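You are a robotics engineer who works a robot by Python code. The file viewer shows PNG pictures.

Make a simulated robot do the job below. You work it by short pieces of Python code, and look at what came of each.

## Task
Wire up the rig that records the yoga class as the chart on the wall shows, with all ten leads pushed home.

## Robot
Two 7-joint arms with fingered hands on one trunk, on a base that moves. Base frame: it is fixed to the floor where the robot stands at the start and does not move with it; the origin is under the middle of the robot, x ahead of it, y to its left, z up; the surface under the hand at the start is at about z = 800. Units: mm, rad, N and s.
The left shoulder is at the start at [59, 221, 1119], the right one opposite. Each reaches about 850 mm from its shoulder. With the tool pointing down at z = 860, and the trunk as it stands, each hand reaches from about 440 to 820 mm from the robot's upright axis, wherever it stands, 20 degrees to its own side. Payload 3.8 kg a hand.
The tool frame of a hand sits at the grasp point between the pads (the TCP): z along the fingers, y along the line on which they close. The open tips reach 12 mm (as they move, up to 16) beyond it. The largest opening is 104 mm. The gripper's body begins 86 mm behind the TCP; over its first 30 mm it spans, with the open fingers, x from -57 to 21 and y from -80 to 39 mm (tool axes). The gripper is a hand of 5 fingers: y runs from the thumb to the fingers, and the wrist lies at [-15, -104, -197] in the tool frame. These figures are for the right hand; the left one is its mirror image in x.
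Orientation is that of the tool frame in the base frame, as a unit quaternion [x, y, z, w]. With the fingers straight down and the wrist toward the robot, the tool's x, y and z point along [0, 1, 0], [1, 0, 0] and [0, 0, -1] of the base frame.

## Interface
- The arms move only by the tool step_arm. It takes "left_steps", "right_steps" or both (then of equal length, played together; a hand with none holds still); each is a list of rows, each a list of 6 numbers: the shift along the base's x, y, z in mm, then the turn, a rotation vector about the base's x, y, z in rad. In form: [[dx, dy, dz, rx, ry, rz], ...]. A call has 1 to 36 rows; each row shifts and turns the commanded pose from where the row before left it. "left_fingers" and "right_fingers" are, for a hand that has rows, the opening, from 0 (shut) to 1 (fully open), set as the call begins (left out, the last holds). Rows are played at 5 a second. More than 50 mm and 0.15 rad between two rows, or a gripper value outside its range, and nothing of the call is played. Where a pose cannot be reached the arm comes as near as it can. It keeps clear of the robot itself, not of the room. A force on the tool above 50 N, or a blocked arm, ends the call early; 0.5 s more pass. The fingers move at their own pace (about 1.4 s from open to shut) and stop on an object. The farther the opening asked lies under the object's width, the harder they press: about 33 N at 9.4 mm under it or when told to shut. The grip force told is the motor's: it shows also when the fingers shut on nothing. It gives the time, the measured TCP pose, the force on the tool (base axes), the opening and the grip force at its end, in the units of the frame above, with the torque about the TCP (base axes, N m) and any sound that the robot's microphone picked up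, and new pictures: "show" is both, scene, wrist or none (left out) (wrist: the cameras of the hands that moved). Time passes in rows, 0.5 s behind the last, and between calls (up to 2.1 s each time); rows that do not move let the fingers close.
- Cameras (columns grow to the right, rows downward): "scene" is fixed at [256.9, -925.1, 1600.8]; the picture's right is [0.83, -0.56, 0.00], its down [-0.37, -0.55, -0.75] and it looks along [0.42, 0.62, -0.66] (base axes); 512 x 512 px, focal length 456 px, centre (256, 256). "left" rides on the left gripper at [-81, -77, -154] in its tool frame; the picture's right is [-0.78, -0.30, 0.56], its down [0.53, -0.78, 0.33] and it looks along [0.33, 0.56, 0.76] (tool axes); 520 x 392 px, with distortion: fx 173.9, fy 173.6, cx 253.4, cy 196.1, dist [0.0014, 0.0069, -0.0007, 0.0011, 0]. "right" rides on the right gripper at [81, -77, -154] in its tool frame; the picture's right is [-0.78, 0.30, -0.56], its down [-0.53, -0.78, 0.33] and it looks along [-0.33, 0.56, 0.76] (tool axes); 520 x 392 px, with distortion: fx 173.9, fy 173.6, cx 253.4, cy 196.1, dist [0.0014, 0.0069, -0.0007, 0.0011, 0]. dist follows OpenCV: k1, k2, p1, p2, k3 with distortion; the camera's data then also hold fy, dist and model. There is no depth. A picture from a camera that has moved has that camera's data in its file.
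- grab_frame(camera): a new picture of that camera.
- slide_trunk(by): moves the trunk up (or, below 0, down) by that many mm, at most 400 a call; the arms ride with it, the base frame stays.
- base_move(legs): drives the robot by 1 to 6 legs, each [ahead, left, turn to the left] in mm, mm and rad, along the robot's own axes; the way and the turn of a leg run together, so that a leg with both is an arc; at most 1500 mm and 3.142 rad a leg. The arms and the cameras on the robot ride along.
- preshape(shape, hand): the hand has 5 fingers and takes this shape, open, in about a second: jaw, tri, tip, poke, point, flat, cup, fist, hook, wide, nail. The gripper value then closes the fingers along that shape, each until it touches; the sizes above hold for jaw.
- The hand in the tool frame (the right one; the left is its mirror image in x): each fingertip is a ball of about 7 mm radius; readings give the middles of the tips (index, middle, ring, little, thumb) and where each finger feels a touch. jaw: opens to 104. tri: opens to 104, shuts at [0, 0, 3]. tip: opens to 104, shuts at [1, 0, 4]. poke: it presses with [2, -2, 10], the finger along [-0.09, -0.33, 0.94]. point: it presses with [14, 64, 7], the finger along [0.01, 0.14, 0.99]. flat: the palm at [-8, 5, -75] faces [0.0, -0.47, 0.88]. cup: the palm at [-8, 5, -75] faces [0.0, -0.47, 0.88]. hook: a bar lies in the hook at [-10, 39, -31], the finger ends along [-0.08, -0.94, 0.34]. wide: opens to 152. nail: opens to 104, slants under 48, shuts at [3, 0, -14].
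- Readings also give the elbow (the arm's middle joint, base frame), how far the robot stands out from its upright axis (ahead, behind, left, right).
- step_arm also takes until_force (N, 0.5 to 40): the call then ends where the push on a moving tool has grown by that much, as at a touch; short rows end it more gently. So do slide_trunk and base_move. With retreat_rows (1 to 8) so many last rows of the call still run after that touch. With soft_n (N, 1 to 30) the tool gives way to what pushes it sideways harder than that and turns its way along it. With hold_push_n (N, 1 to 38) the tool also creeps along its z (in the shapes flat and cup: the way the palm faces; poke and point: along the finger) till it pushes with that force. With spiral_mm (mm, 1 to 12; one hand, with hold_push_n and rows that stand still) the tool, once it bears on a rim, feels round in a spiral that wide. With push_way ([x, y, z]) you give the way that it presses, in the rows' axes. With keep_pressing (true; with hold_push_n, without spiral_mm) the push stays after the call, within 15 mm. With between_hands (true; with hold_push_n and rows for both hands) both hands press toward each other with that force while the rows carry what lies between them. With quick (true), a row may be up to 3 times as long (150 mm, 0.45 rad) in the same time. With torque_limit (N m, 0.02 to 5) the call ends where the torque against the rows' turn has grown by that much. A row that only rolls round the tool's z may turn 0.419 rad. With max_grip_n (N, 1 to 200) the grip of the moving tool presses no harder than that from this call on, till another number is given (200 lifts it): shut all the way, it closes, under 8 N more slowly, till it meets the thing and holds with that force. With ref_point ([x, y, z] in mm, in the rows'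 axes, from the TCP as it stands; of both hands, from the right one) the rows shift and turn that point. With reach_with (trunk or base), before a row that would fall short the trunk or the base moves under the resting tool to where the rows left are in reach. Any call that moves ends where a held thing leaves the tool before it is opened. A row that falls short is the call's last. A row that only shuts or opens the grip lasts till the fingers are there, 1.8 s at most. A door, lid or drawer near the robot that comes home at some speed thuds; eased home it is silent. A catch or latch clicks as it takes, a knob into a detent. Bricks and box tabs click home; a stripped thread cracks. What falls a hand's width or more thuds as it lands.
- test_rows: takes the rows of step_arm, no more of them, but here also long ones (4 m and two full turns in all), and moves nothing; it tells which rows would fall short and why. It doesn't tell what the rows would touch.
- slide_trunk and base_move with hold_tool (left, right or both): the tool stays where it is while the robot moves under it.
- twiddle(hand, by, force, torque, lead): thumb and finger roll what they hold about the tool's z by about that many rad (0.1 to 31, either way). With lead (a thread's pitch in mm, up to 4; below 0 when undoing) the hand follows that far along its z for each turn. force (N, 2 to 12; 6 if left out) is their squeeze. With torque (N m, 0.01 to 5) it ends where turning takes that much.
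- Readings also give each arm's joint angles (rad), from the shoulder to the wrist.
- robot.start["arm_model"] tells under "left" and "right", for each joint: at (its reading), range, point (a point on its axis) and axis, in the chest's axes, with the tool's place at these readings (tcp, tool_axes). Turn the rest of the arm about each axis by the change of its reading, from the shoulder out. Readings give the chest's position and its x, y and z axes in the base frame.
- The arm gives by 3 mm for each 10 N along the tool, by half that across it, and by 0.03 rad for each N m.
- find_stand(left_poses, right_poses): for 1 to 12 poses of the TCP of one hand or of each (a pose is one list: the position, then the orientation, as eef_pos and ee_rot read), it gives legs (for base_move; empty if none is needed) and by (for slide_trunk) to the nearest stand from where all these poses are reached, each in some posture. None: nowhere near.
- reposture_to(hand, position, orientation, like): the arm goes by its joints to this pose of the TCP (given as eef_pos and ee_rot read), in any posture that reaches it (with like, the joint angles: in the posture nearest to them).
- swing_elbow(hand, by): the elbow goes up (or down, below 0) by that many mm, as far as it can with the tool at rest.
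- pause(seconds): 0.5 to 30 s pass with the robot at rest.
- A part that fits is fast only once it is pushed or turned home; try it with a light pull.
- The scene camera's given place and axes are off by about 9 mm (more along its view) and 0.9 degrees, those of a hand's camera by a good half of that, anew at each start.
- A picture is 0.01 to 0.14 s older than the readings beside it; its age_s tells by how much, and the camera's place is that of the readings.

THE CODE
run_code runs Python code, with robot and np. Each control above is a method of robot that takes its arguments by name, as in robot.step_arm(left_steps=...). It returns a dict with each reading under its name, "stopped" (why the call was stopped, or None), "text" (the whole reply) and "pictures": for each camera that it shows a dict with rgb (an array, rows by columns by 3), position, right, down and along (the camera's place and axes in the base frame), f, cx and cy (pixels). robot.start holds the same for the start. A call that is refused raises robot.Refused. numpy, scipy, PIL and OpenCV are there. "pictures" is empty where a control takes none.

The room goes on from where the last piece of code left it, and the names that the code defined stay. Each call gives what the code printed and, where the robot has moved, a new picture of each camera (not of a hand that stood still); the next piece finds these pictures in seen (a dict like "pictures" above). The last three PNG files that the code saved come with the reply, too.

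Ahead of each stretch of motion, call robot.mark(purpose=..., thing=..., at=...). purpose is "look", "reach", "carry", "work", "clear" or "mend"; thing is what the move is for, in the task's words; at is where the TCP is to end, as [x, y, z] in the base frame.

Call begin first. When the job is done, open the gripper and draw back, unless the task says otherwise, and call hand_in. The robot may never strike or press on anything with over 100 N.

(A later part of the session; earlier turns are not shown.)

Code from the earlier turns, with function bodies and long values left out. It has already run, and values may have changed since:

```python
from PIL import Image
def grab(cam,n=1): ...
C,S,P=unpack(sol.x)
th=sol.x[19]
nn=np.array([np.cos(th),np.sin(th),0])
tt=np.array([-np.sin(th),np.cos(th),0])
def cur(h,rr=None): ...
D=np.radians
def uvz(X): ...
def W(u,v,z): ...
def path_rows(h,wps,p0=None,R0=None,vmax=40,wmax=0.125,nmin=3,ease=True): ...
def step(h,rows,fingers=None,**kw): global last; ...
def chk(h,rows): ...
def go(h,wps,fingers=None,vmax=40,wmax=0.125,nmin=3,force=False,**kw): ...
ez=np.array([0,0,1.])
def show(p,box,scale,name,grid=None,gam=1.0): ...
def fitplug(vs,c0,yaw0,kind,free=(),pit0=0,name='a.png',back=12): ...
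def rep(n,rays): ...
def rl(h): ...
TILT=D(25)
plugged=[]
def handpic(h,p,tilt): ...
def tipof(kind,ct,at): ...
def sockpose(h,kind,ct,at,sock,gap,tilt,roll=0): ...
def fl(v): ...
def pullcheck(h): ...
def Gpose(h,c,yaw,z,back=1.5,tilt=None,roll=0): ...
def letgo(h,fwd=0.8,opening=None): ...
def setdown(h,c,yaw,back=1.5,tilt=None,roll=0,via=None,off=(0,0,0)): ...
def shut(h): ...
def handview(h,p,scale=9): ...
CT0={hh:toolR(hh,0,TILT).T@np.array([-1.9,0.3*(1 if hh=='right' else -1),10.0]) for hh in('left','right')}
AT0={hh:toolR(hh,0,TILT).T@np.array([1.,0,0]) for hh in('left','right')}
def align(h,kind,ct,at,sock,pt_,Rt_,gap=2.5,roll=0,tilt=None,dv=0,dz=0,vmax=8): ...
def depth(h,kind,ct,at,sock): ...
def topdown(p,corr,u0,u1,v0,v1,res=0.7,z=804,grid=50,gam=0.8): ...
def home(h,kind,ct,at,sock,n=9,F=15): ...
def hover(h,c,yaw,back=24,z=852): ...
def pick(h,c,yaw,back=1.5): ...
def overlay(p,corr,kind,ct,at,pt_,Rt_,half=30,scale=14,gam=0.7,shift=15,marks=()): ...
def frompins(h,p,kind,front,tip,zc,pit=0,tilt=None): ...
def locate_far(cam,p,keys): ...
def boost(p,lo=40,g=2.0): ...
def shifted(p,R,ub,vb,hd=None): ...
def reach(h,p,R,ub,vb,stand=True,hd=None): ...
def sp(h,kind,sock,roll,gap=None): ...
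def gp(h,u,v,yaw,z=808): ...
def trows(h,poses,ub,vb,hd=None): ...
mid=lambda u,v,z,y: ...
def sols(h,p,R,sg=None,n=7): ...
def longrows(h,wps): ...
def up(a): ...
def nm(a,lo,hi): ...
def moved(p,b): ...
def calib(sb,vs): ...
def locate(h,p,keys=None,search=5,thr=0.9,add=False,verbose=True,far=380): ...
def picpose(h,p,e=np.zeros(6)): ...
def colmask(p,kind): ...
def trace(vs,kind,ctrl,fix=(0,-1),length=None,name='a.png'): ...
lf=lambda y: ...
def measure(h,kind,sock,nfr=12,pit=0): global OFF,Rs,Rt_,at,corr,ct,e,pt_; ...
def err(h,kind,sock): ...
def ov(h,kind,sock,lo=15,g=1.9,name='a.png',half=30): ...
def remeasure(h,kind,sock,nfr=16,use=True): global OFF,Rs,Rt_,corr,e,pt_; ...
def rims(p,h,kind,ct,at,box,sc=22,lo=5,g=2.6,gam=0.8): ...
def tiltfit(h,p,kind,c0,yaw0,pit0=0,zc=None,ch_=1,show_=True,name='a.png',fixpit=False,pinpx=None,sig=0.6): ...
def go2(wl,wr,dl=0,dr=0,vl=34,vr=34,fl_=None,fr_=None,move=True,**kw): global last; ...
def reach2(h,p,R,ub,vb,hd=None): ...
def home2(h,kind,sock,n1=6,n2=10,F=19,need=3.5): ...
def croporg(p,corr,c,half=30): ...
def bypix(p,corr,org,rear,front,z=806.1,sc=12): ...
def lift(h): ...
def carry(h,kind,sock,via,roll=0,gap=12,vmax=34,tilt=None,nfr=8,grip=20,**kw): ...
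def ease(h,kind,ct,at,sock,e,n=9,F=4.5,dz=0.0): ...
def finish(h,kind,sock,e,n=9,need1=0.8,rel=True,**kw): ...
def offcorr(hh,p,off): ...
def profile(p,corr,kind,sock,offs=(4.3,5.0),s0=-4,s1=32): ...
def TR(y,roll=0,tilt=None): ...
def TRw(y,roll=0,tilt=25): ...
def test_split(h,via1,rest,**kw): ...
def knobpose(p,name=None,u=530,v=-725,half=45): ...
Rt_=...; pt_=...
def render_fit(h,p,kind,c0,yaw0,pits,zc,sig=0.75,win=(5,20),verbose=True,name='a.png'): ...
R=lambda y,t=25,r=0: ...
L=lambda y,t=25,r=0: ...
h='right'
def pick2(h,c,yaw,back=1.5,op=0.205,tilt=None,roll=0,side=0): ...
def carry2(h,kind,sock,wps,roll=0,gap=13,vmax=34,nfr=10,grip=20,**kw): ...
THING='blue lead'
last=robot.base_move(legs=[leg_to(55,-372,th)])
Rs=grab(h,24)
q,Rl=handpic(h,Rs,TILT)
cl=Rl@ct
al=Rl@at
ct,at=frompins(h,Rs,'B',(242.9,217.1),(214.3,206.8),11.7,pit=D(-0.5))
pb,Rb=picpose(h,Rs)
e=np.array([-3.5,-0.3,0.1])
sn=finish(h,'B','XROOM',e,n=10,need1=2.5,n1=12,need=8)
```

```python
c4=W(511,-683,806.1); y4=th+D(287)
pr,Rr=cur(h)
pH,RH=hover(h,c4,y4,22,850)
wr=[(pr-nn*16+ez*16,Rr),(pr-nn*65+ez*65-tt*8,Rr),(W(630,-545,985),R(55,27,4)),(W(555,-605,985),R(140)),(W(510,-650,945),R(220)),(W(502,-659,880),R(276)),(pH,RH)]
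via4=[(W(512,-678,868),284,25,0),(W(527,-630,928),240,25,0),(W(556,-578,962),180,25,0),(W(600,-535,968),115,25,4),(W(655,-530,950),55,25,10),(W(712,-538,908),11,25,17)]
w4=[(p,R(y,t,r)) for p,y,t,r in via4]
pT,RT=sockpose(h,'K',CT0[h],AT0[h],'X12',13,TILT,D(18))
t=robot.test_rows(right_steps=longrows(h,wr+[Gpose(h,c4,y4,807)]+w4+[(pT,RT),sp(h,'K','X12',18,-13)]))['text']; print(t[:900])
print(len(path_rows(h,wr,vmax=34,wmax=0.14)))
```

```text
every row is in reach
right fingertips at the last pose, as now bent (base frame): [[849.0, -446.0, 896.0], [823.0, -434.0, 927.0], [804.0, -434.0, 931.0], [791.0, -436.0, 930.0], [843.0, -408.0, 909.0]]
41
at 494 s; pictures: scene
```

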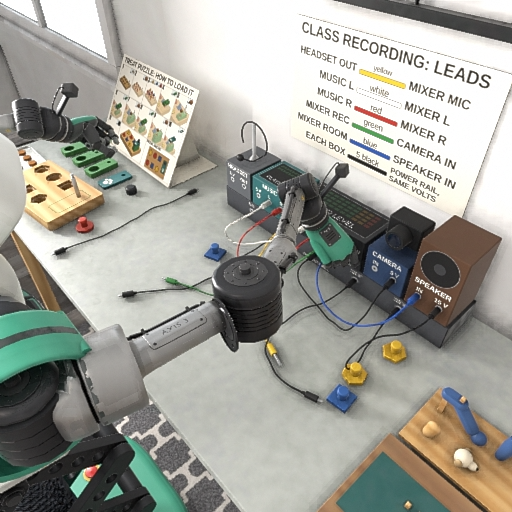

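```python
w1=[(pr-nn*16+ez*16,Rr),(W(705,-518,958),R(24,26,11))]
robot.mark(purpose='clear',thing=THING,at=fl(w1[-1][0]))
r=go(h,w1,vmax=30,wmax=0.14)
THING='black lead (mixer 12 V)'
robot.mark(purpose='reach',thing=THING,at=fl(Gpose(h,c4,y4,808)[0]))
w2=[(W(630,-548,985),R(70,27,3)),(W(555,-605,985),R(145)),(W(510,-650,945),R(218)),(W(502,-659,880),R(268)),(pH,RH)]
r=go(h,w2,vmax=34,wmax=0.145)
Rp=grab(h,6)
c4,y4,_,_=fitplug([(Rp,C[h])],c4,y4,'K',back=-3)
Image.fromarray(topdown(Rp,C[h],440,620,-590,-770,res=0.22,z=805,grid=20,gam=0.7)).save('b.png')
```

```text
6 every row is in reach
t 496.1 stopped None
right [ 769.7 -414.5  958.5] uvz [ 703.51 -518.97  958.5 ] F [1.1, -0.1, -0.7] T [0.02, 0.04, -0.02] gap 25.6 grip 0.0 q [1.901, 0.611, -1.724, 1.562, 1.087, -1.445, 2.335] elbow [463.5, -680.2, 1152.9]
  > right joints allow a turn about the tool's z of: [1.396, -1.745]
34 every row is in reach
t 503.4 stopped None
right [ 592.1 -586.2  835.3] uvz [ 503.45 -663.89  835.3 ] F [-0.7, -0.6, -0.4] T [0.05, 0.0, 0.0] gap 25.6 grip 0.1 q [1.901, 0.632, -2.128, 1.571, 1.754, -1.868, -2.431] elbow [462.7, -689.6, 1148.0]
  > right joints allow a turn about the tool's z of: [5.061, -0.698]
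plug K uvz [ 508.56 -683.79  806.1 ] yaw rel 288.3 pit 0.0 {'L': 24.0, 'D': 12.2, 'pl': 9.5, 'pd': 5.5} rms 0.58
at 503 s; pictures: scene, right, a.png, b.png
```

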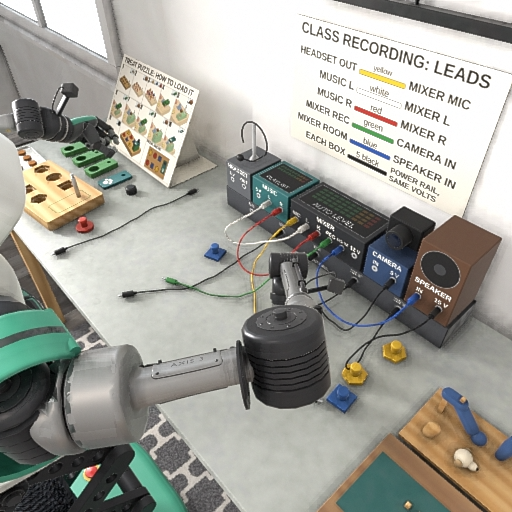

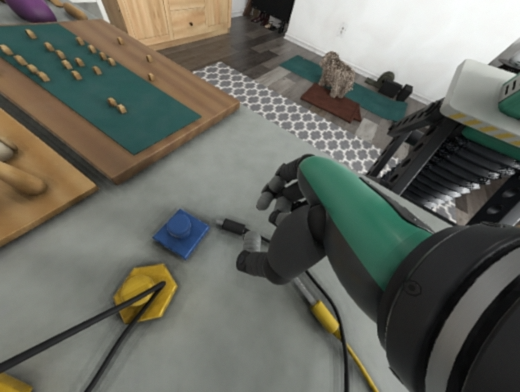

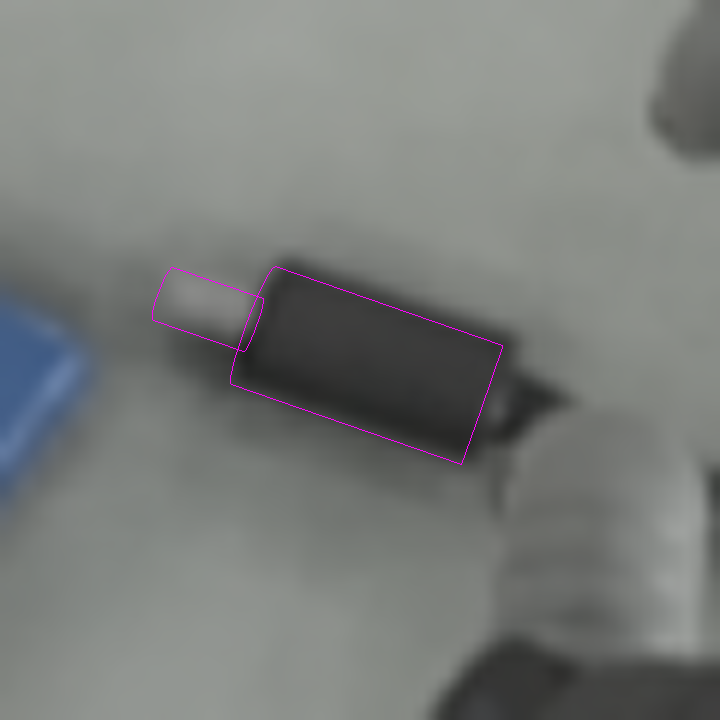

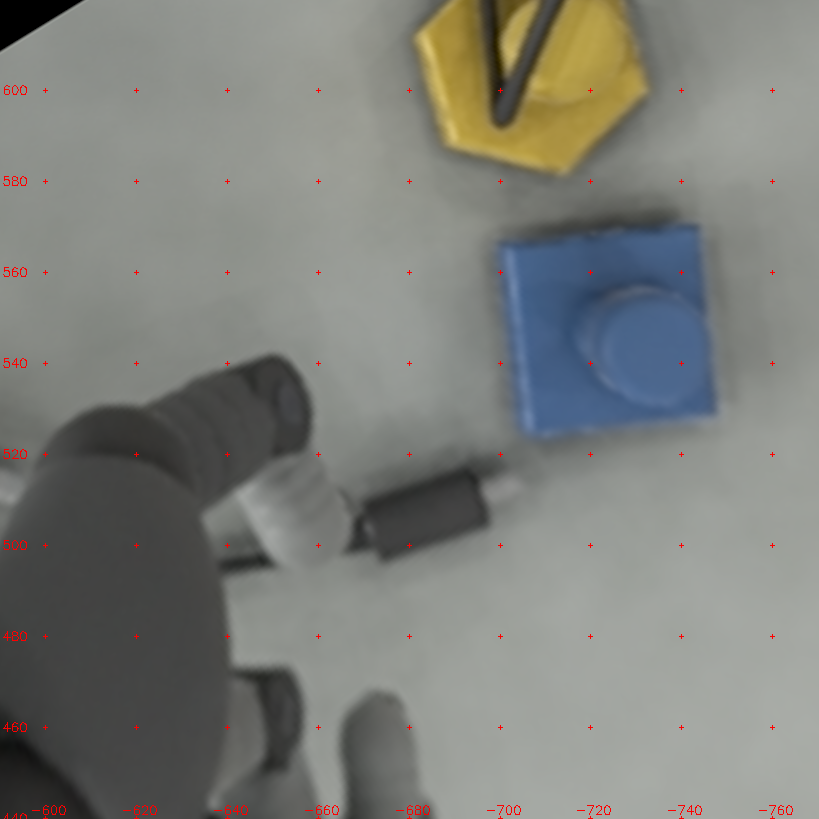

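```python
org=croporg(Rp,C[h],c4)
c4b,y4b=bypix(Rp,C[h],org,(489,398),(257,319))
y4b=y4b+2*np.pi if y4b<0 else y4b
OFF=W(0,-0.3,0.5)
ok=pick(h,c4b,y4b,1.5); print(ok)
Rp=grab(h,6); Image.fromarray(handview(h,Rp)).save('c.png')
if ok:
    robot.mark(purpose='carry',thing=THING,at=fl(pT))
    step(h,[[0,0,4,0,0,0],[0,0,8,0,0,0],[0,0,8,0,0,0]]+path_rows(h,[(W(512,-672,880),R(258))],p0=cur(h)[0]+ez*20,R0=cur(h)[1],vmax=25,wmax=0.14),fingers=0.0,max_grip_n=12); rl(h)
    if 4<last[h+'_finger_gap']<14:
        via4=[(W(528,-630,930),222,25,0),(W(556,-578,962),170,25,0),(W(600,-535,968),110,25,4),(W(655,-530,950),54,25,10),(W(712,-538,908),11,25,17)]
        r=go(h,[(p,R(y,t,r)) for p,y,t,r in via4]+[(pT-OFF,RT)],vmax=34,wmax=0.145,fingers=0.0,max_grip_n=20)
        if r: rl(h); measure(h,'K','X12',16)
```

```text
bypix [ 507.7  -683.81  806.1 ] len 24.3 yaw -71.2
5 every row is in reach
t 505.3 stopped None
right [ 597.9 -608.6  798.4] uvz [ 506.04 -686.88  798.4 ] F [1.0, 0.2, 0.2] T [0.0, 0.04, 0.01] gap 25.6 grip 0.0 q [1.861, 0.632, -2.19, 1.532, 1.691, -1.792, -2.487] elbow [462.8, -690.9, 1132.5]
  > right joints allow a turn about the tool's z of: [5.061, -0.698]
t 506.9 stopped None
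right [ 600.1 -607.9  794.1] uvz [ 508.31 -686.5   794.1 ] F [-0.3, -0.1, 2.9] T [0.02, 0.03, -0.01] gap 25.9 grip 0.0 q [1.852, 0.628, -2.19, 1.525, 1.688, -1.787, -2.487] elbow [463.2, -684.8, 1128.5]
  > right joints allow a turn about the tool's z of: [5.061, -0.698]
['mean force: [0.07, 0.02, 1.28]', 'fingertips: [[1.4, 20.1, -14.4], [-9.7, -4.0, -47.6], [-24.9, -7.3, -54.7], [-37.4, -7.9, -61.8], [3.3, -20.3, -14.8]]', 'touch: [[-2.2, 17.5, -8.9], -, -, -, [-2.6, -22.9, -7.4]]']
G [ 508.45 -682.28  807.73]
t 508.4 stopped None
right [ 597.6 -606.4  793.1] uvz [ 506.05 -684.66  793.1 ] F [-1.0, 0.4, 2.1] T [0.04, 0.01, 0.04] gap 9.8 grip 4.7 q [1.85, 0.628, -2.189, 1.525, 1.688, -1.787, -2.485] elbow [464.9, -690.0, 1125.2]
  > right joints allow a turn about the tool's z of: [5.061, -0.698]
['mean force: [-0.13, -0.01, 2.81]', 'fingertips: [[4.7, 9.9, -13.8], [-9.1, -3.3, -50.4], [-24.7, -7.4, -57.6], [-36.6, -8.0, -65.2], [2.8, -14.1, -14.8]]', 'touch: [[2.9, 7.1, -12.8], -, -, -, [2.5, -9.1, -14.1]]']
G [ 506.21 -680.47  806.74]
True
t 510.8 stopped None
right [ 602.6 -594.4  879.9] uvz [ 512.69 -673.49  879.9 ] F [-0.3, -0.1, -0.1] T [0.0, 0.03, 0.01] gap 7.8 grip 5.6 q [1.911, 0.644, -2.058, 1.309, 2.026, -1.972, -2.187] elbow [461.9, -693.2, 1147.8]
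  > right joints allow a turn about the tool's z of: [4.887, -0.873]
['fingertips: [[4.7, 9.9, -13.8], [-8.0, -2.4, -57.8], [-24.7, -5.1, -65.0], [-36.9, -6.0, -70.7], [2.5, -12.7, -15.0]]', 'touch: [[3.4, 5.4, -12.5], -, -, -, [2.7, -7.8, -14.5]]']
34 every row is in reach
t 518.1 stopped None
right [ 826.7 -426.5  886.6] uvz [ 758.24 -538.89  886.6 ] F [-0.1, 0.2, -0.2] T [-0.02, 0.0, 0.01] gap 5.7 grip 9.3 q [1.948, 0.325, -2.089, 1.094, 1.44, -1.257, 2.599] elbow [484.2, -601.6, 1161.6]
  > right joints allow a turn about the tool's z of: [0.698, -3.491]
['fingertips: [[3.2, 8.9, -13.1], [-8.9, -2.6, -59.8], [-24.9, -2.9, -64.9], [-36.9, -6.0, -70.7], [2.5, -12.7, -15.0]]', 'touch: [[2.9, 4.6, -12.0], -, -, -, [3.0, -8.3, -13.9]]']
locate ['X12', 'CIN'] true - reading (uvz) [-0.96 -0.59  1.34] res 0.04
OFF [-0.59  0.92 -0.69]
in hand (level frame) [-0.95  0.5  11.7 ] rel G [ 2.88 -1.   -1.96] yaw -1.2 rms 0.98
tip - socket (u,v,z) [-11.42  -0.27  -1.43] axis yaw,pitch [-1.31 -0.61]
at 518 s; pictures: scene, right, c.png, a.png
```

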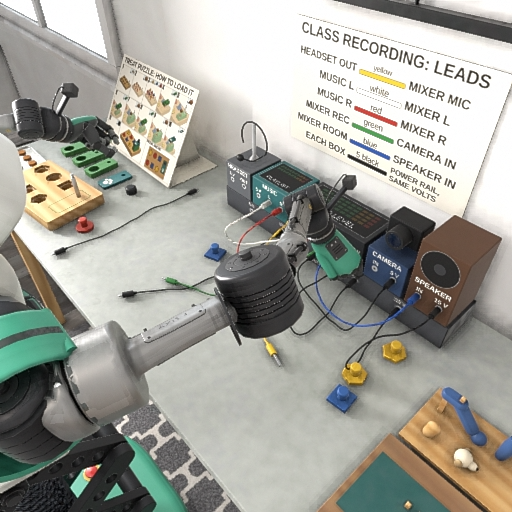

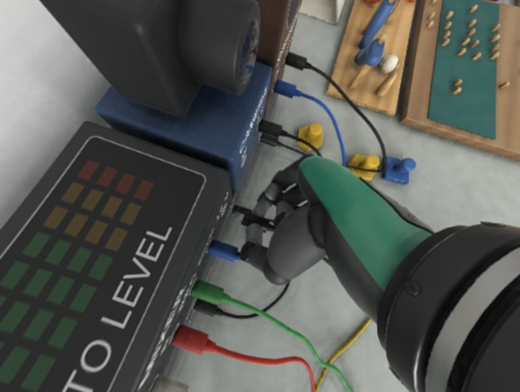

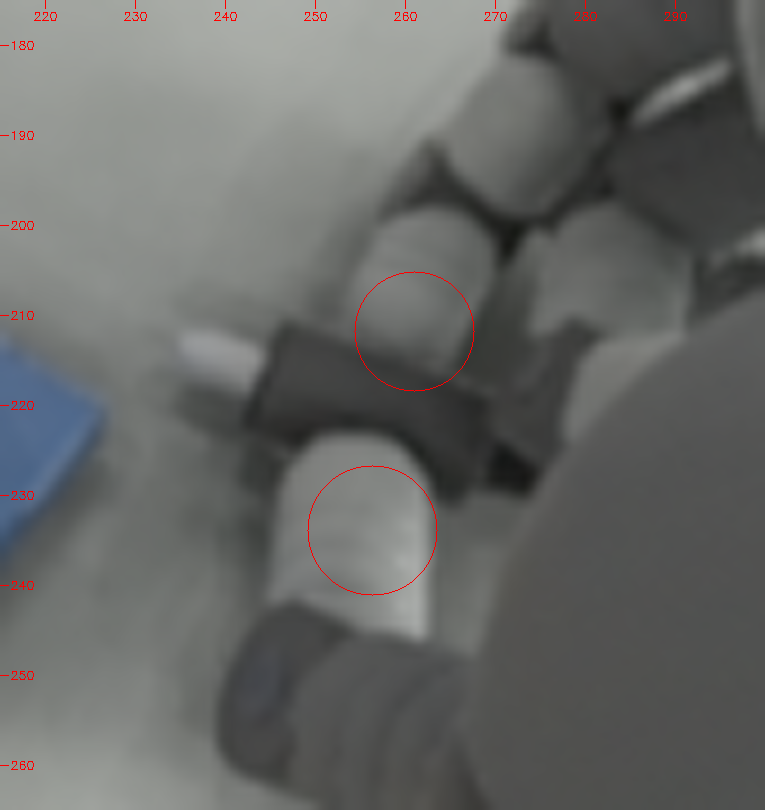

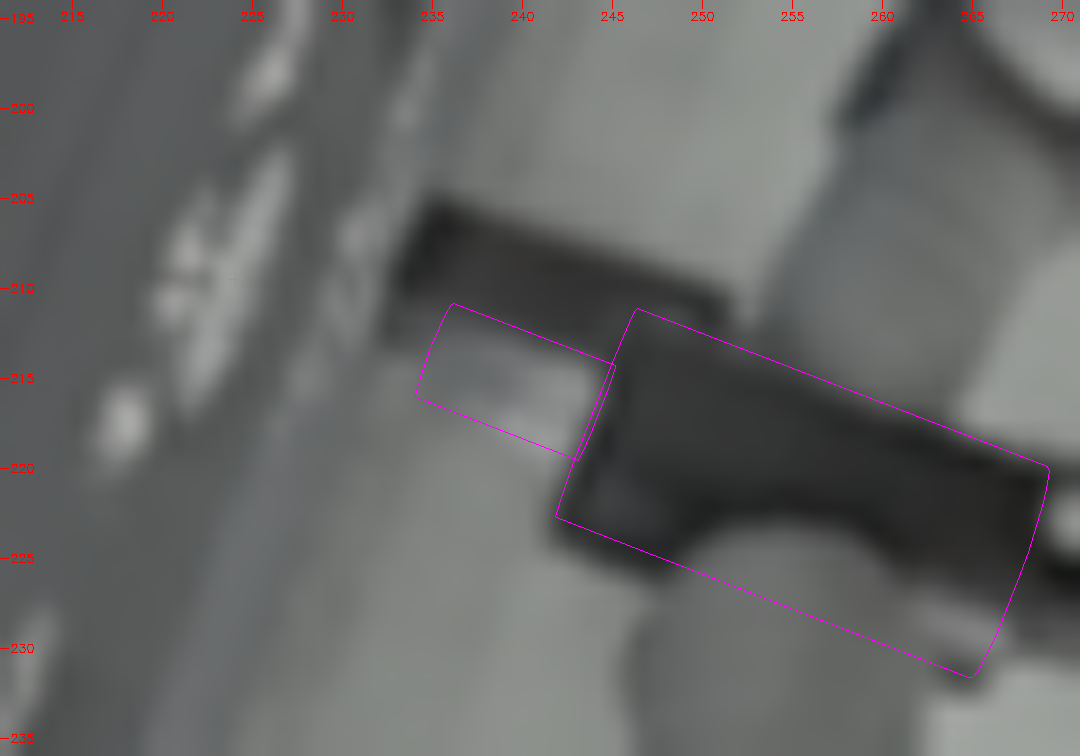

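```python
Rs=grab(h,24)
show(boost(Rs,15,2.0),(225,200,280,240),18,'c.png',grid=5,gam=0.7)
ct,at=frompins(h,Rs,'K',(243.7,217.9),(234.4,214.8),11.7,pit=D(1.0))
e=err(h,'K','X12'); ov(h,'K','X12')
q,Rl=handpic(h,Rs,TILT); cl=Rl@ct; al=Rl@at
o=render_fit(h,Rs,'K',cl[:2],np.arctan2(al[1],al[0]),[-6,-3,0,4,8,12],11.7,name='b.png')
```

```text
pin length 9.6 centre [-0.86  1.03 11.7 ] yaw 2.3
tip - socket (u,v,z) [-11.34   1.35  -0.5 ] axis yaw,pitch [1.67 1.43]
-6 cost 11524 x,y [-1.4   1.47] yaw -2.8 dr 0.53
-3 cost 11653 x,y [-0.93  0.88] yaw 0.8 dr 0.66
0 cost 10845 x,y [-0.7   1.18] yaw 0.4 dr 0.72
4 cost 9946 x,y [-0.58  0.98] yaw 3.2 dr 0.77
8 cost 11553 x,y [-0.26  1.74] yaw 3.5 dr 0.28
12 cost 13332 x,y [0.39 2.08] yaw 5.5 dr -0.17
at 518 s; pictures: c.png, a.png, b.png
```

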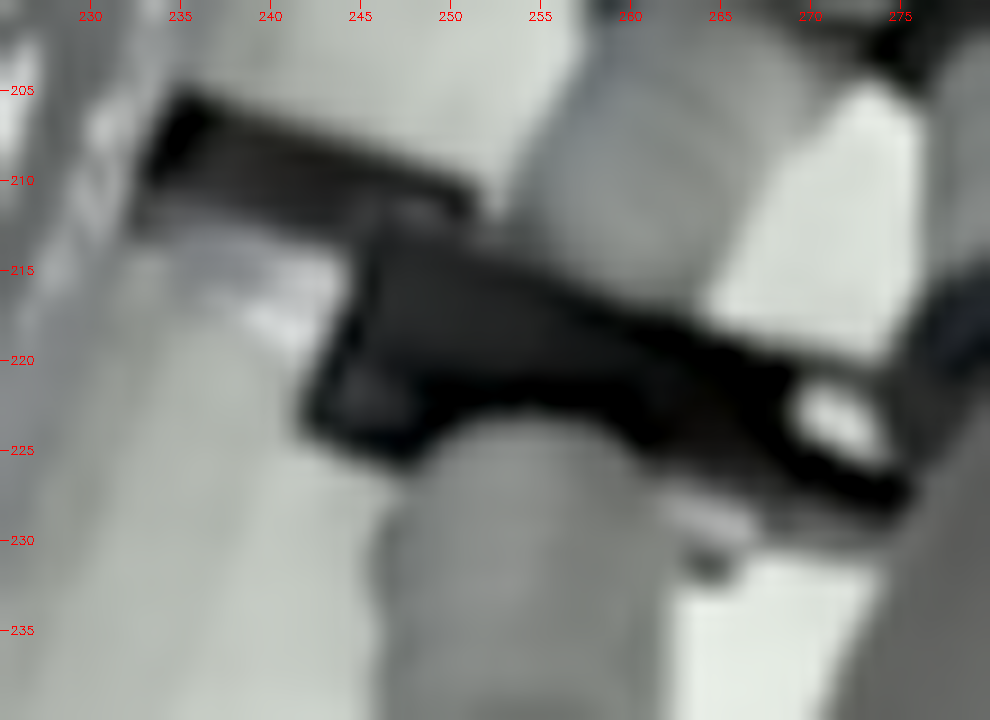

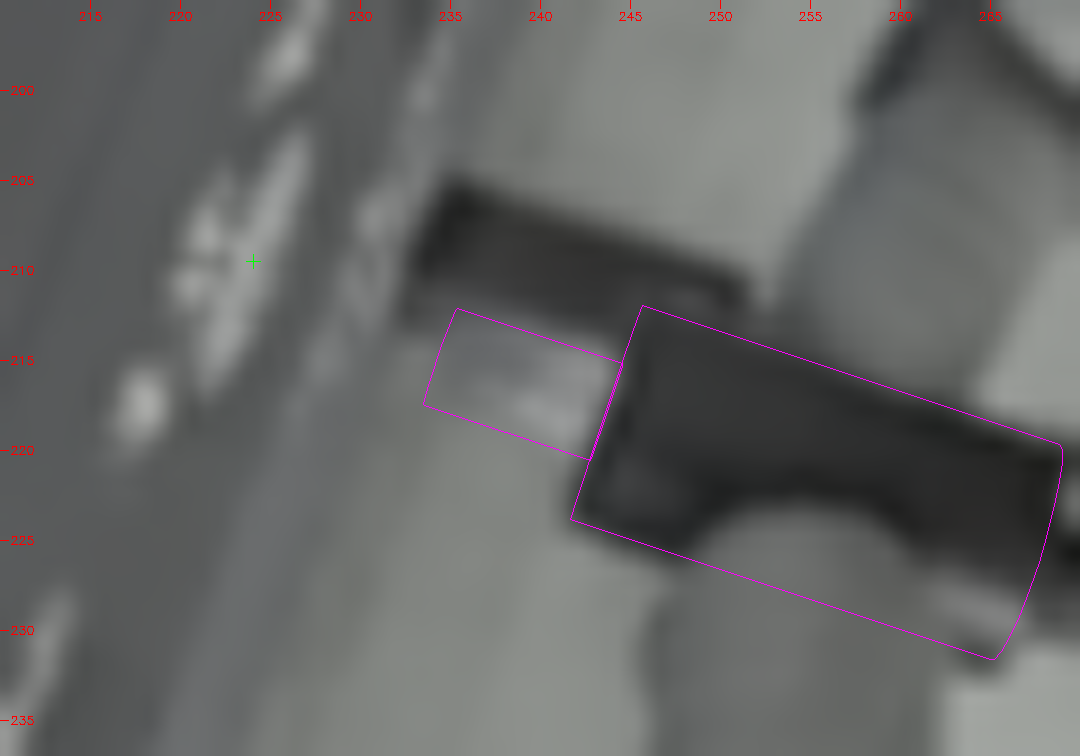

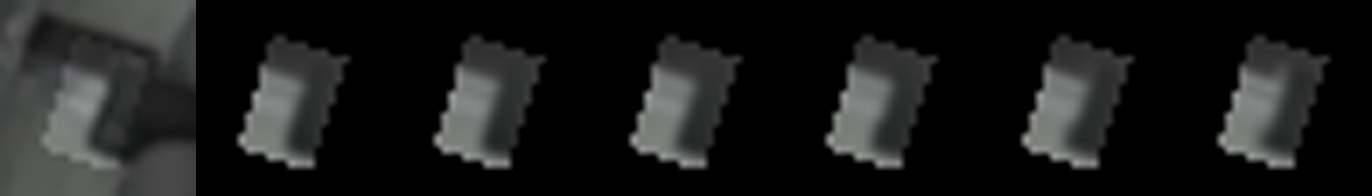

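```python
ct,at=frompins(h,Rs,'K',(243.8,217.8),(234.5,214.55),11.7,pit=D(2.0))
e=err(h,'K','X12')
align(h,'K',ct,at,'X12',pt_,Rt_,gap=4.0,roll=D(18))
remeasure(h,'K','X12',12)
```

```text
pin length 9.6 centre [-0.92  1.09 11.7 ] yaw 1.8
tip - socket (u,v,z) [-11.41   1.13  -0.18] axis yaw,pitch [0.95 2.22]
t 519.1 stopped None
right [ 833.5 -426.5  888.3] uvz [ 764.97 -539.85  888.3 ] F [0.2, 0.0, 0.0] T [-0.01, 0.02, 0.01] gap 6.2 grip 9.0 q [1.92, 0.272, -2.07, 0.972, 1.478, -1.297, 2.525] elbow [483.7, -587.0, 1159.3]
  > right joints allow a turn about the tool's z of: [0.524, -3.316]
locate [] true - reading (uvz) [-1.65  0.87 -0.41] res None
tip - socket (u,v,z) [-5.54  2.26 -1.71] axis yaw,pitch [-0.11 -0.02]
at 519 s; pictures: scene, right, a.png
```

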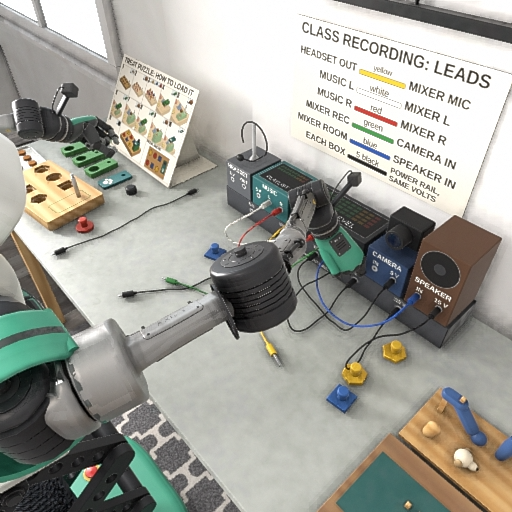

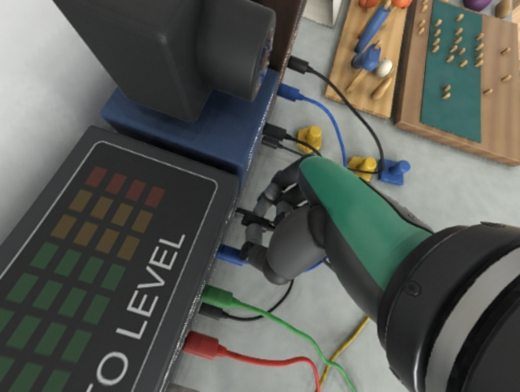

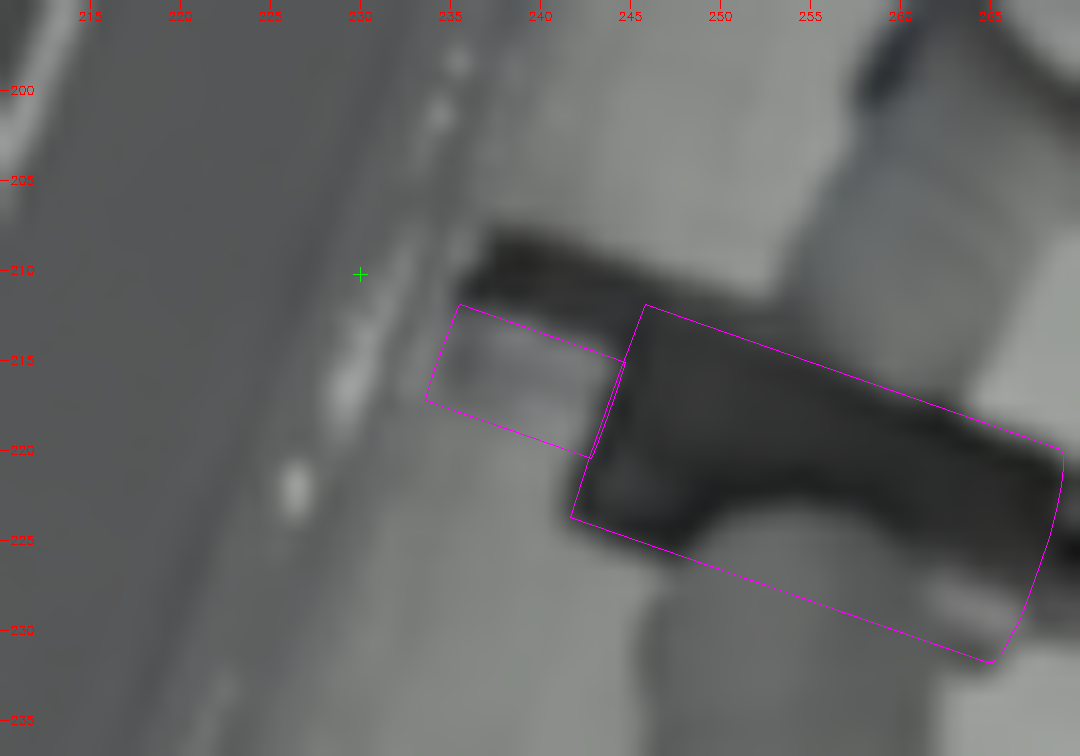

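```python
depth(h,'K',ct,at,'X12'); pb,Rb=picpose(h,Rs); print('by picture pose',uvz(pb+Rb@tipof('K',ct,at))-uvz(S['X12']))
```

```text
tip by readings [-3.3   0.46 -0.59]
by picture pose [-4.95  1.34 -1.02]
at 519 s; pictures: none, as the robot has not moved
```

```python
OFF=W(-0.3,-0.3,0.3); e=np.array([-4.0,0.0,-0.4]); sn=finish(h,'K','X12',e,need1=1.2); print(sn,plugged)
```

```text
t 521.2 stopped None
right [ 838.2 -425.7  888.5] uvz [ 769.74 -539.72  888.5 ] F [-2.7, -0.7, 0.2] T [0.04, -0.06, -0.01] gap 6.3 grip 11.2 q [1.906, 0.251, -2.063, 0.923, 1.482, -1.297, 2.499] elbow [485.2, -579.7, 1152.5]
  > right joints allow a turn about the tool's z of: [0.349, -3.316]
['mean force: [-1.63, -0.1, 0.2]', 'fingertips: [[3.7, 9.6, -12.6], [-8.9, -2.6, -59.8], [-24.9, -2.9, -64.9], [-36.9, -6.0, -70.7], [2.5, -12.7, -15.0]]', 'touch: [[3.0, 5.2, -12.5], -, -, -, [3.2, -8.2, -12.1]]']
tip by readings [ 1.44  0.62 -0.34]
RIM?
locate [] true - reading (uvz) [0.45 0.25 0.36] res None
tip - socket (u,v,z) [1.6  0.56 0.3 ] axis yaw,pitch [-0.08  0.09]
False ['P3', 'P2', 'MR', 'XMIC', 'XL', 'XR', 'P5', 'S15', 'SIN', 'ML', 'C5', 'P4', 'XREC', 'XROOM']
at 521 s; pictures: scene, right, a.png
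```

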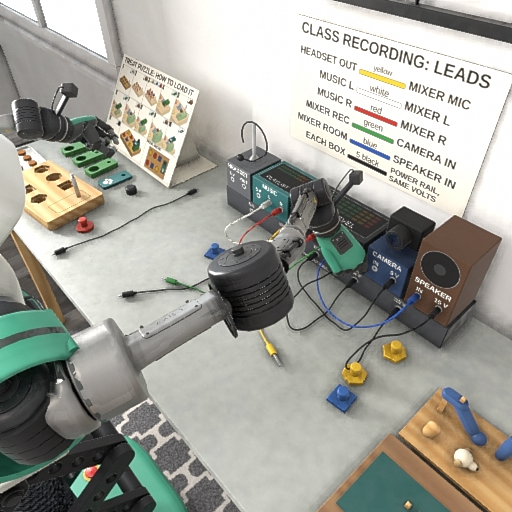

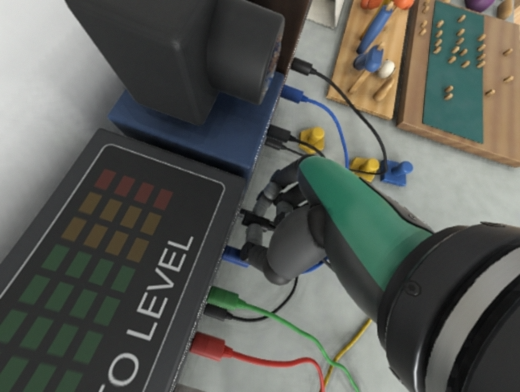

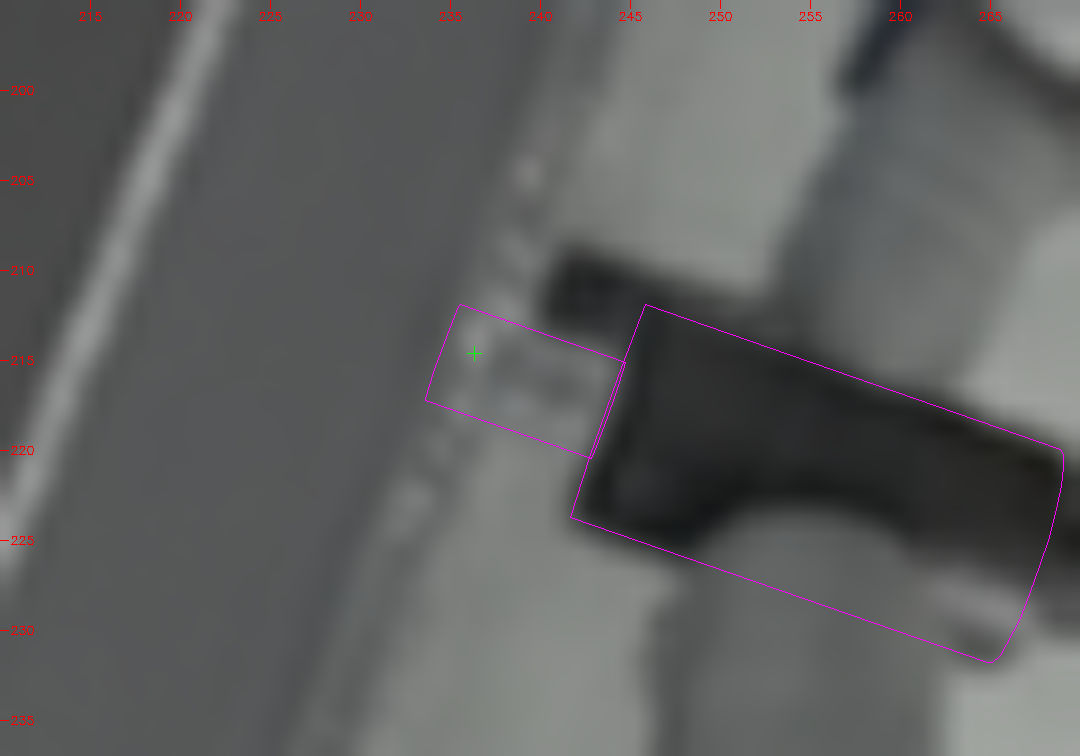

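```python
sn=home2(h,'K','X12',need=3.2); print('snap',sn)
if sn: pullcheck(h); plugged.append('X12'); letgo(h)
print(plugged)
```

```text
t 522.8 stopped None
right [ 841.5 -424.8  889.1] uvz [ 773.13 -539.3   889.1 ] F [-6.8, -0.1, -0.4] T [0.0, -0.09, -0.02] gap 6.7 grip 12.6 q [1.899, 0.239, -2.058, 0.892, 1.484, -1.297, 2.484] elbow [487.4, -577.4, 1151.9]
  > right joints allow a turn about the tool's z of: [0.349, -3.142]
['mean force: [-5.92, -0.08, 0.05]', 'fingertips: [[3.5, 9.2, -13.8], [-8.9, -2.6, -59.8], [-24.9, -2.9, -64.9], [-36.9, -6.0, -70.7], [2.1, -13.1, -14.9]]', 'touch: [[2.8, 5.4, -12.1], -, -, -, [2.9, -7.8, -12.3]]']
tip by readings [4.83 1.04 0.26]
t 525.3 stopped None
right [ 848.4 -423.4  889.8] uvz [ 780.16 -538.88  889.8 ] F [-15.2, -2.0, 0.7] T [0.02, -0.14, -0.04] gap 6.5 grip 20.1 q [1.873, 0.201, -2.046, 0.803, 1.491, -1.297, 2.436] elbow [485.5, -567.1, 1141.6]
  > right joints allow a turn about the tool's z of: [0.175, -3.142]
  > heard: snap
['mean force: [-12.21, -1.7, 0.22]', 'fingertips: [[2.5, 9.3, -12.9], [-8.9, -2.6, -59.8], [-24.9, -2.9, -64.9], [-36.9, -6.0, -70.7], [1.3, -12.4, -16.4]]', 'touch: [[1.6, 4.5, -10.6], -, -, -, [2.0, -7.7, -11.5]]']
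tip by readings [11.84  1.41  0.99]
snap True
t 526.5 stopped None
right [ 847.  -423.5  888.4] uvz [ 778.76 -538.79  888.4 ] F [5.0, 1.9, 0.4] T [-0.02, 0.09, 0.08] gap 5.6 grip 19.2 q [1.89, 0.234, -2.046, 0.874, 1.475, -1.299, 2.471] elbow [488.2, -573.3, 1149.3]
  > right joints allow a turn about the tool's z of: [0.349, -3.142]
moved back 1.4 mean F [-2.03, 0.67, 0.94]
t 528.3 stopped None
right [ 844.6 -426.2  888. ] uvz [ 776.01 -541.12  888.  ] F [-0.7, 0.1, -1.0] T [0.02, -0.02, 0.0] gap 26.6 grip 0.1 q [1.887, 0.234, -2.042, 0.873, 1.473, -1.3, 2.471] elbow [486.5, -574.8, 1147.3]
  > right joints allow a turn about the tool's z of: [0.349, -3.142]
['P3', 'P2', 'MR', 'XMIC', 'XL', 'XR', 'P5', 'S15', 'SIN', 'ML', 'C5', 'P4', 'XREC', 'XROOM', 'X12']
at 528 s; pictures: scene, right
```

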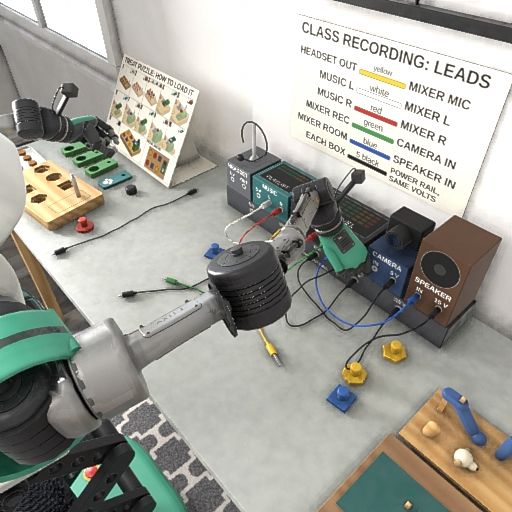

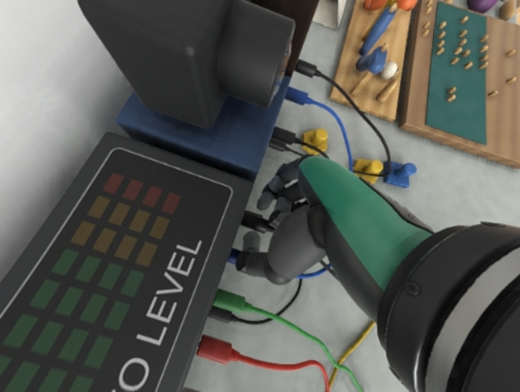

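```python
Sc=grab('scene',8)
cG,yG,_,_=fitplug([(Sc,C['scene'])],W(487,-243,806.5),th+D(110),'G',back=3,name='b.png')
pr,Rr=cur(h)
pH,RH=hover(h,cG,yG,22,848)
wr=[(pr-nn*16+ez*16,Rr),(pr-nn*68+ez*66,Rr),(W(590,-450,975),R(50,27,6)),(W(512,-320,910),R(98)),(pH,RH)]
robot.mark(purpose='clear',thing=THING,at=fl(wr[1][0]))
rows=path_rows(h,wr,vmax=36,wmax=0.14)
if chk(h,rows):
    THING='green lead'
    robot.mark(purpose='reach',thing=THING,at=fl(Gpose(h,cG,yG,808)[0]))
    step(h,rows)
    Rp=grab(h,6)
    cG,yG,_,_=fitplug([(Rp,C[h])],cG,yG,'G',back=-3)
    Image.fromarray(topdown(Rp,C[h],360,580,-150,-350,res=0.24,z=805,grid=20,gam=0.7)).save('b.png')
    Sc=grab('scene',10); show(Sc,(270,215,450,365),6,'c.png',gam=0.75)
```

```text
plug G uvz [ 486.35 -247.07  806.5 ] yaw rel 113.8 pit 0.0 {'L': 24.5, 'D': 13.0, 'pl': 15.0, 'pd': 3.5} rms 0.31
20 every row is in reach
t 533.0 stopped None
right [ 526.4 -188.1  836. ] uvz [ 494.59 -260.5   836.  ] F [0.2, 0.9, 0.0] T [-0.03, 0.0, -0.02] gap 26.1 grip 0.1 q [1.962, 0.353, -2.14, 1.927, 0.77, -0.524, 1.861] elbow [482.0, -609.4, 1166.7]
  > right joints allow a turn about the tool's z of: [2.443, -6.283]
plug G uvz [ 486.29 -243.82  806.5 ] yaw rel 115.4 pit 0.0 {'L': 24.5, 'D': 13.0, 'pl': 15.0, 'pd': 3.5} rms 0.27
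at 533 s; pictures: scene, right, a.png, b.png, c.png
```

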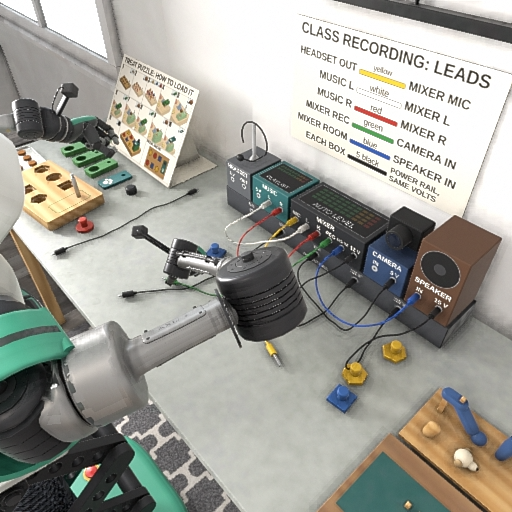

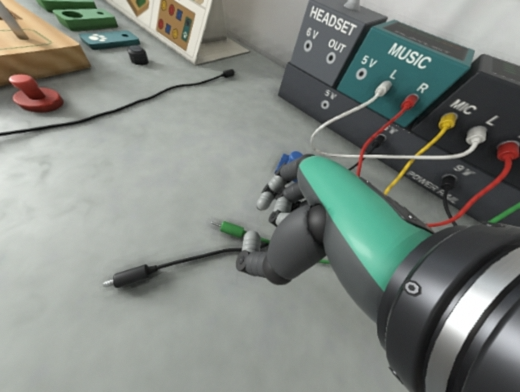

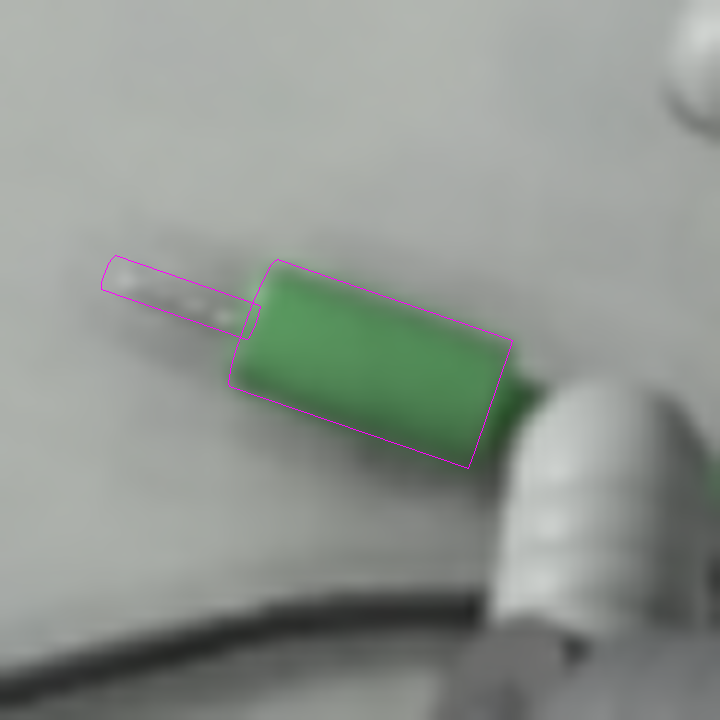

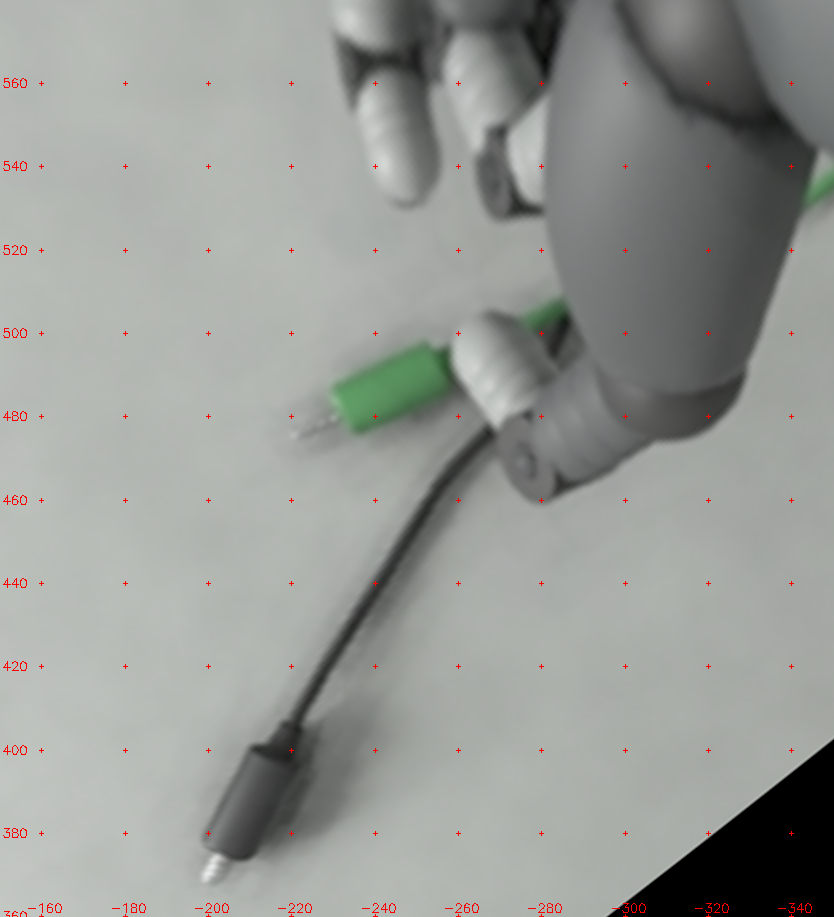

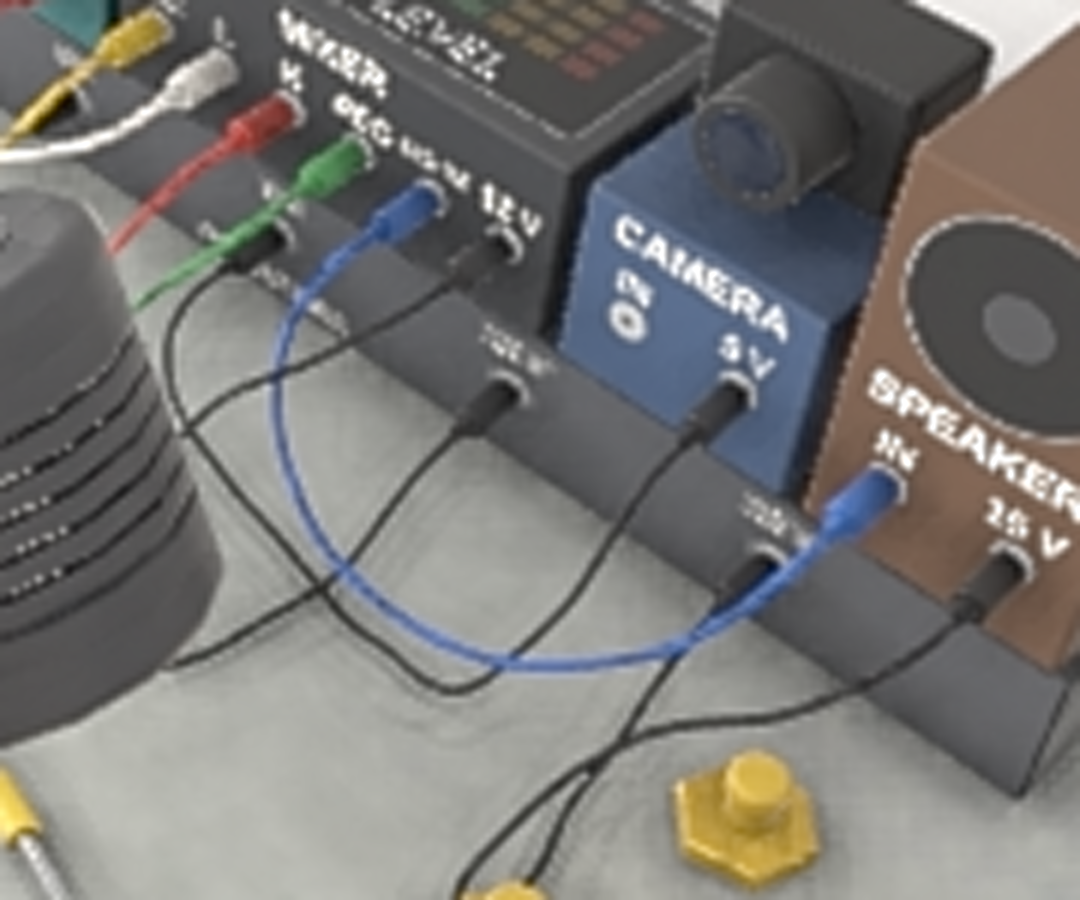

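```python
viaG=[(W(490,-255,868),113,25,0),(W(520,-325,945),100,25,0),(W(575,-440,985),68,27,0),(W(625,-545,975),30,27,3),(W(695,-594,928),6,25,6)]
wG=[(p,R(y,t,r)) for p,y,t,r in viaG]
pT,RT=sockpose(h,'G',CT0[h],AT0[h],'CIN',13,TILT,D(6))
t=robot.test_rows(right_steps=longrows(h,[Gpose(h,cG,yG,807)]+wG+[(pT,RT),sp(h,'G','CIN',6,-18)]))['text']; print(t[:100])
if 'every row is in reach' in t:
    ok=pick2(h,cG,yG,1.7,op=0.21,side=-2.0); print(ok)
    Rp=grab(h,6); Image.fromarray(handview(h,Rp)).save('c.png')
    if ok: ok=carry2(h,'G','CIN',wG,roll=D(6),wmax=0.14,vmax=32,nfr=16)
```

```text
every row is in reach
right fingertips at the last pose, as now bent (base frame): [[859.0, -504.0, 
5 every row is in reach
t 534.3 stopped None
right [ 518.7 -170.2  796.6] uvz [ 489.49 -241.69  796.6 ] F [0.4, 0.3, -1.2] T [-0.01, -0.01, 0.01] gap 21.3 grip 0.1 q [1.817, 0.298, -2.114, 1.845, 0.646, -0.543, 1.885] elbow [486.7, -594.9, 1130.8]
  > right joints allow a turn about the tool's z of: [2.443, -6.283]
t 535.7 stopped None
right [ 518.1 -171.4  794. ] uvz [ 488.73 -242.8   794.  ] F [-0.2, 0.6, 2.6] T [-0.02, 0.02, -0.02] gap 21.5 grip 0.0 q [1.81, 0.298, -2.114, 1.84, 0.642, -0.541, 1.883] elbow [486.0, -594.0, 1126.6]
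  > right joints allow a turn about the tool's z of: [2.443, -6.283]
['mean force: [-0.38, -0.55, 2.23]', 'fingertips: [[3.7, 18.4, -13.5], [-8.0, -3.9, -48.5], [-25.1, -7.9, -54.6], [-36.4, -8.1, -61.7], [3.0, -18.8, -15.6]]', 'touch: [[-1.8, 17.3, -5.8], -, -, -, -]']
G [ 488.95 -246.9   807.66]
t 537.4 stopped None
right [ 517.8 -171.1  793.6] uvz [ 488.47 -242.46  793.6 ] F [-0.3, -0.1, 3.2] T [-0.02, 0.0, -0.03] gap 8.7 grip 5.0 q [1.808, 0.298, -2.112, 1.84, 0.639, -0.545, 1.885] elbow [488.4, -594.8, 1124.0]
  > right joints allow a turn about the tool's z of: [2.443, -6.283]
['mean force: [-0.84, -0.15, 2.48]', 'fingertips: [[3.1, 10.3, -14.2], [-9.2, -3.7, -55.4], [-24.5, -7.8, -62.5], [-35.8, -6.9, -67.3], [2.9, -14.0, -14.9]]', 'touch: [[3.2, 6.0, -12.3], -, -, -, [2.4, -7.4, -14.5]]']
G [ 488.69 -246.56  807.26]
True
t 538.4 stopped None
right [ 518.9 -171.5  812.5] uvz [ 489.51 -243.01  812.5 ] F [0.0, -0.4, -1.1] T [-0.01, 0.01, 0.0] gap 6.3 grip 12.2 q [1.859, 0.307, -2.103, 1.869, 0.7, -0.55, 1.861] elbow [485.6, -593.4, 1141.0]
  > right joints allow a turn about the tool's z of: [2.443, -6.283]
['fingertips: [[5.4, 8.4, -13.3], [-8.6, -2.3, -58.6], [-24.7, -5.5, -65.3], [-37.0, -5.4, -69.9], [3.1, -12.6, -15.4]]', 'touch: [[4.4, 4.7, -12.0], -, -, -, [3.0, -7.9, -14.0]]']
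22 every row is in reach
t 543.4 stopped None
right [ 827.3 -484.3  888.1] uvz [ 750.68 -596.2   888.1 ] F [-0.3, 0.1, 0.4] T [0.01, 0.0, 0.05] gap 5.3 grip 8.8 q [1.92, 0.389, -2.073, 1.154, 1.23, -1.375, 2.583] elbow [482.9, -622.0, 1159.1]
  > right joints allow a turn about the tool's z of: [0.873, -3.491]
['fingertips: [[3.9, 8.5, -13.0], [-8.6, -2.2, -59.2], [-24.7, -3.5, -66.3], [-36.6, -4.8, -70.7], [2.3, -13.3, -15.2]]', 'touch: [[2.7, 4.8, -11.1], -, -, -, [2.8, -8.3, -14.1]]']
locate ['CIN'] true - reading (uvz) [-0.2  -0.24  0.19] res 0.01
OFF [-0.91 -0.15 -0.11]
in hand (level frame) [ 0.69  1.93 11.7 ] rel G [ 4.52  0.43 -1.96] yaw -0.6 rms 0.27
tip - socket (u,v,z) [-10.84   2.98  -0.36] axis yaw,pitch [-0.47 -0.17]
at 544 s; pictures: scene, right, c.png, a.png
```

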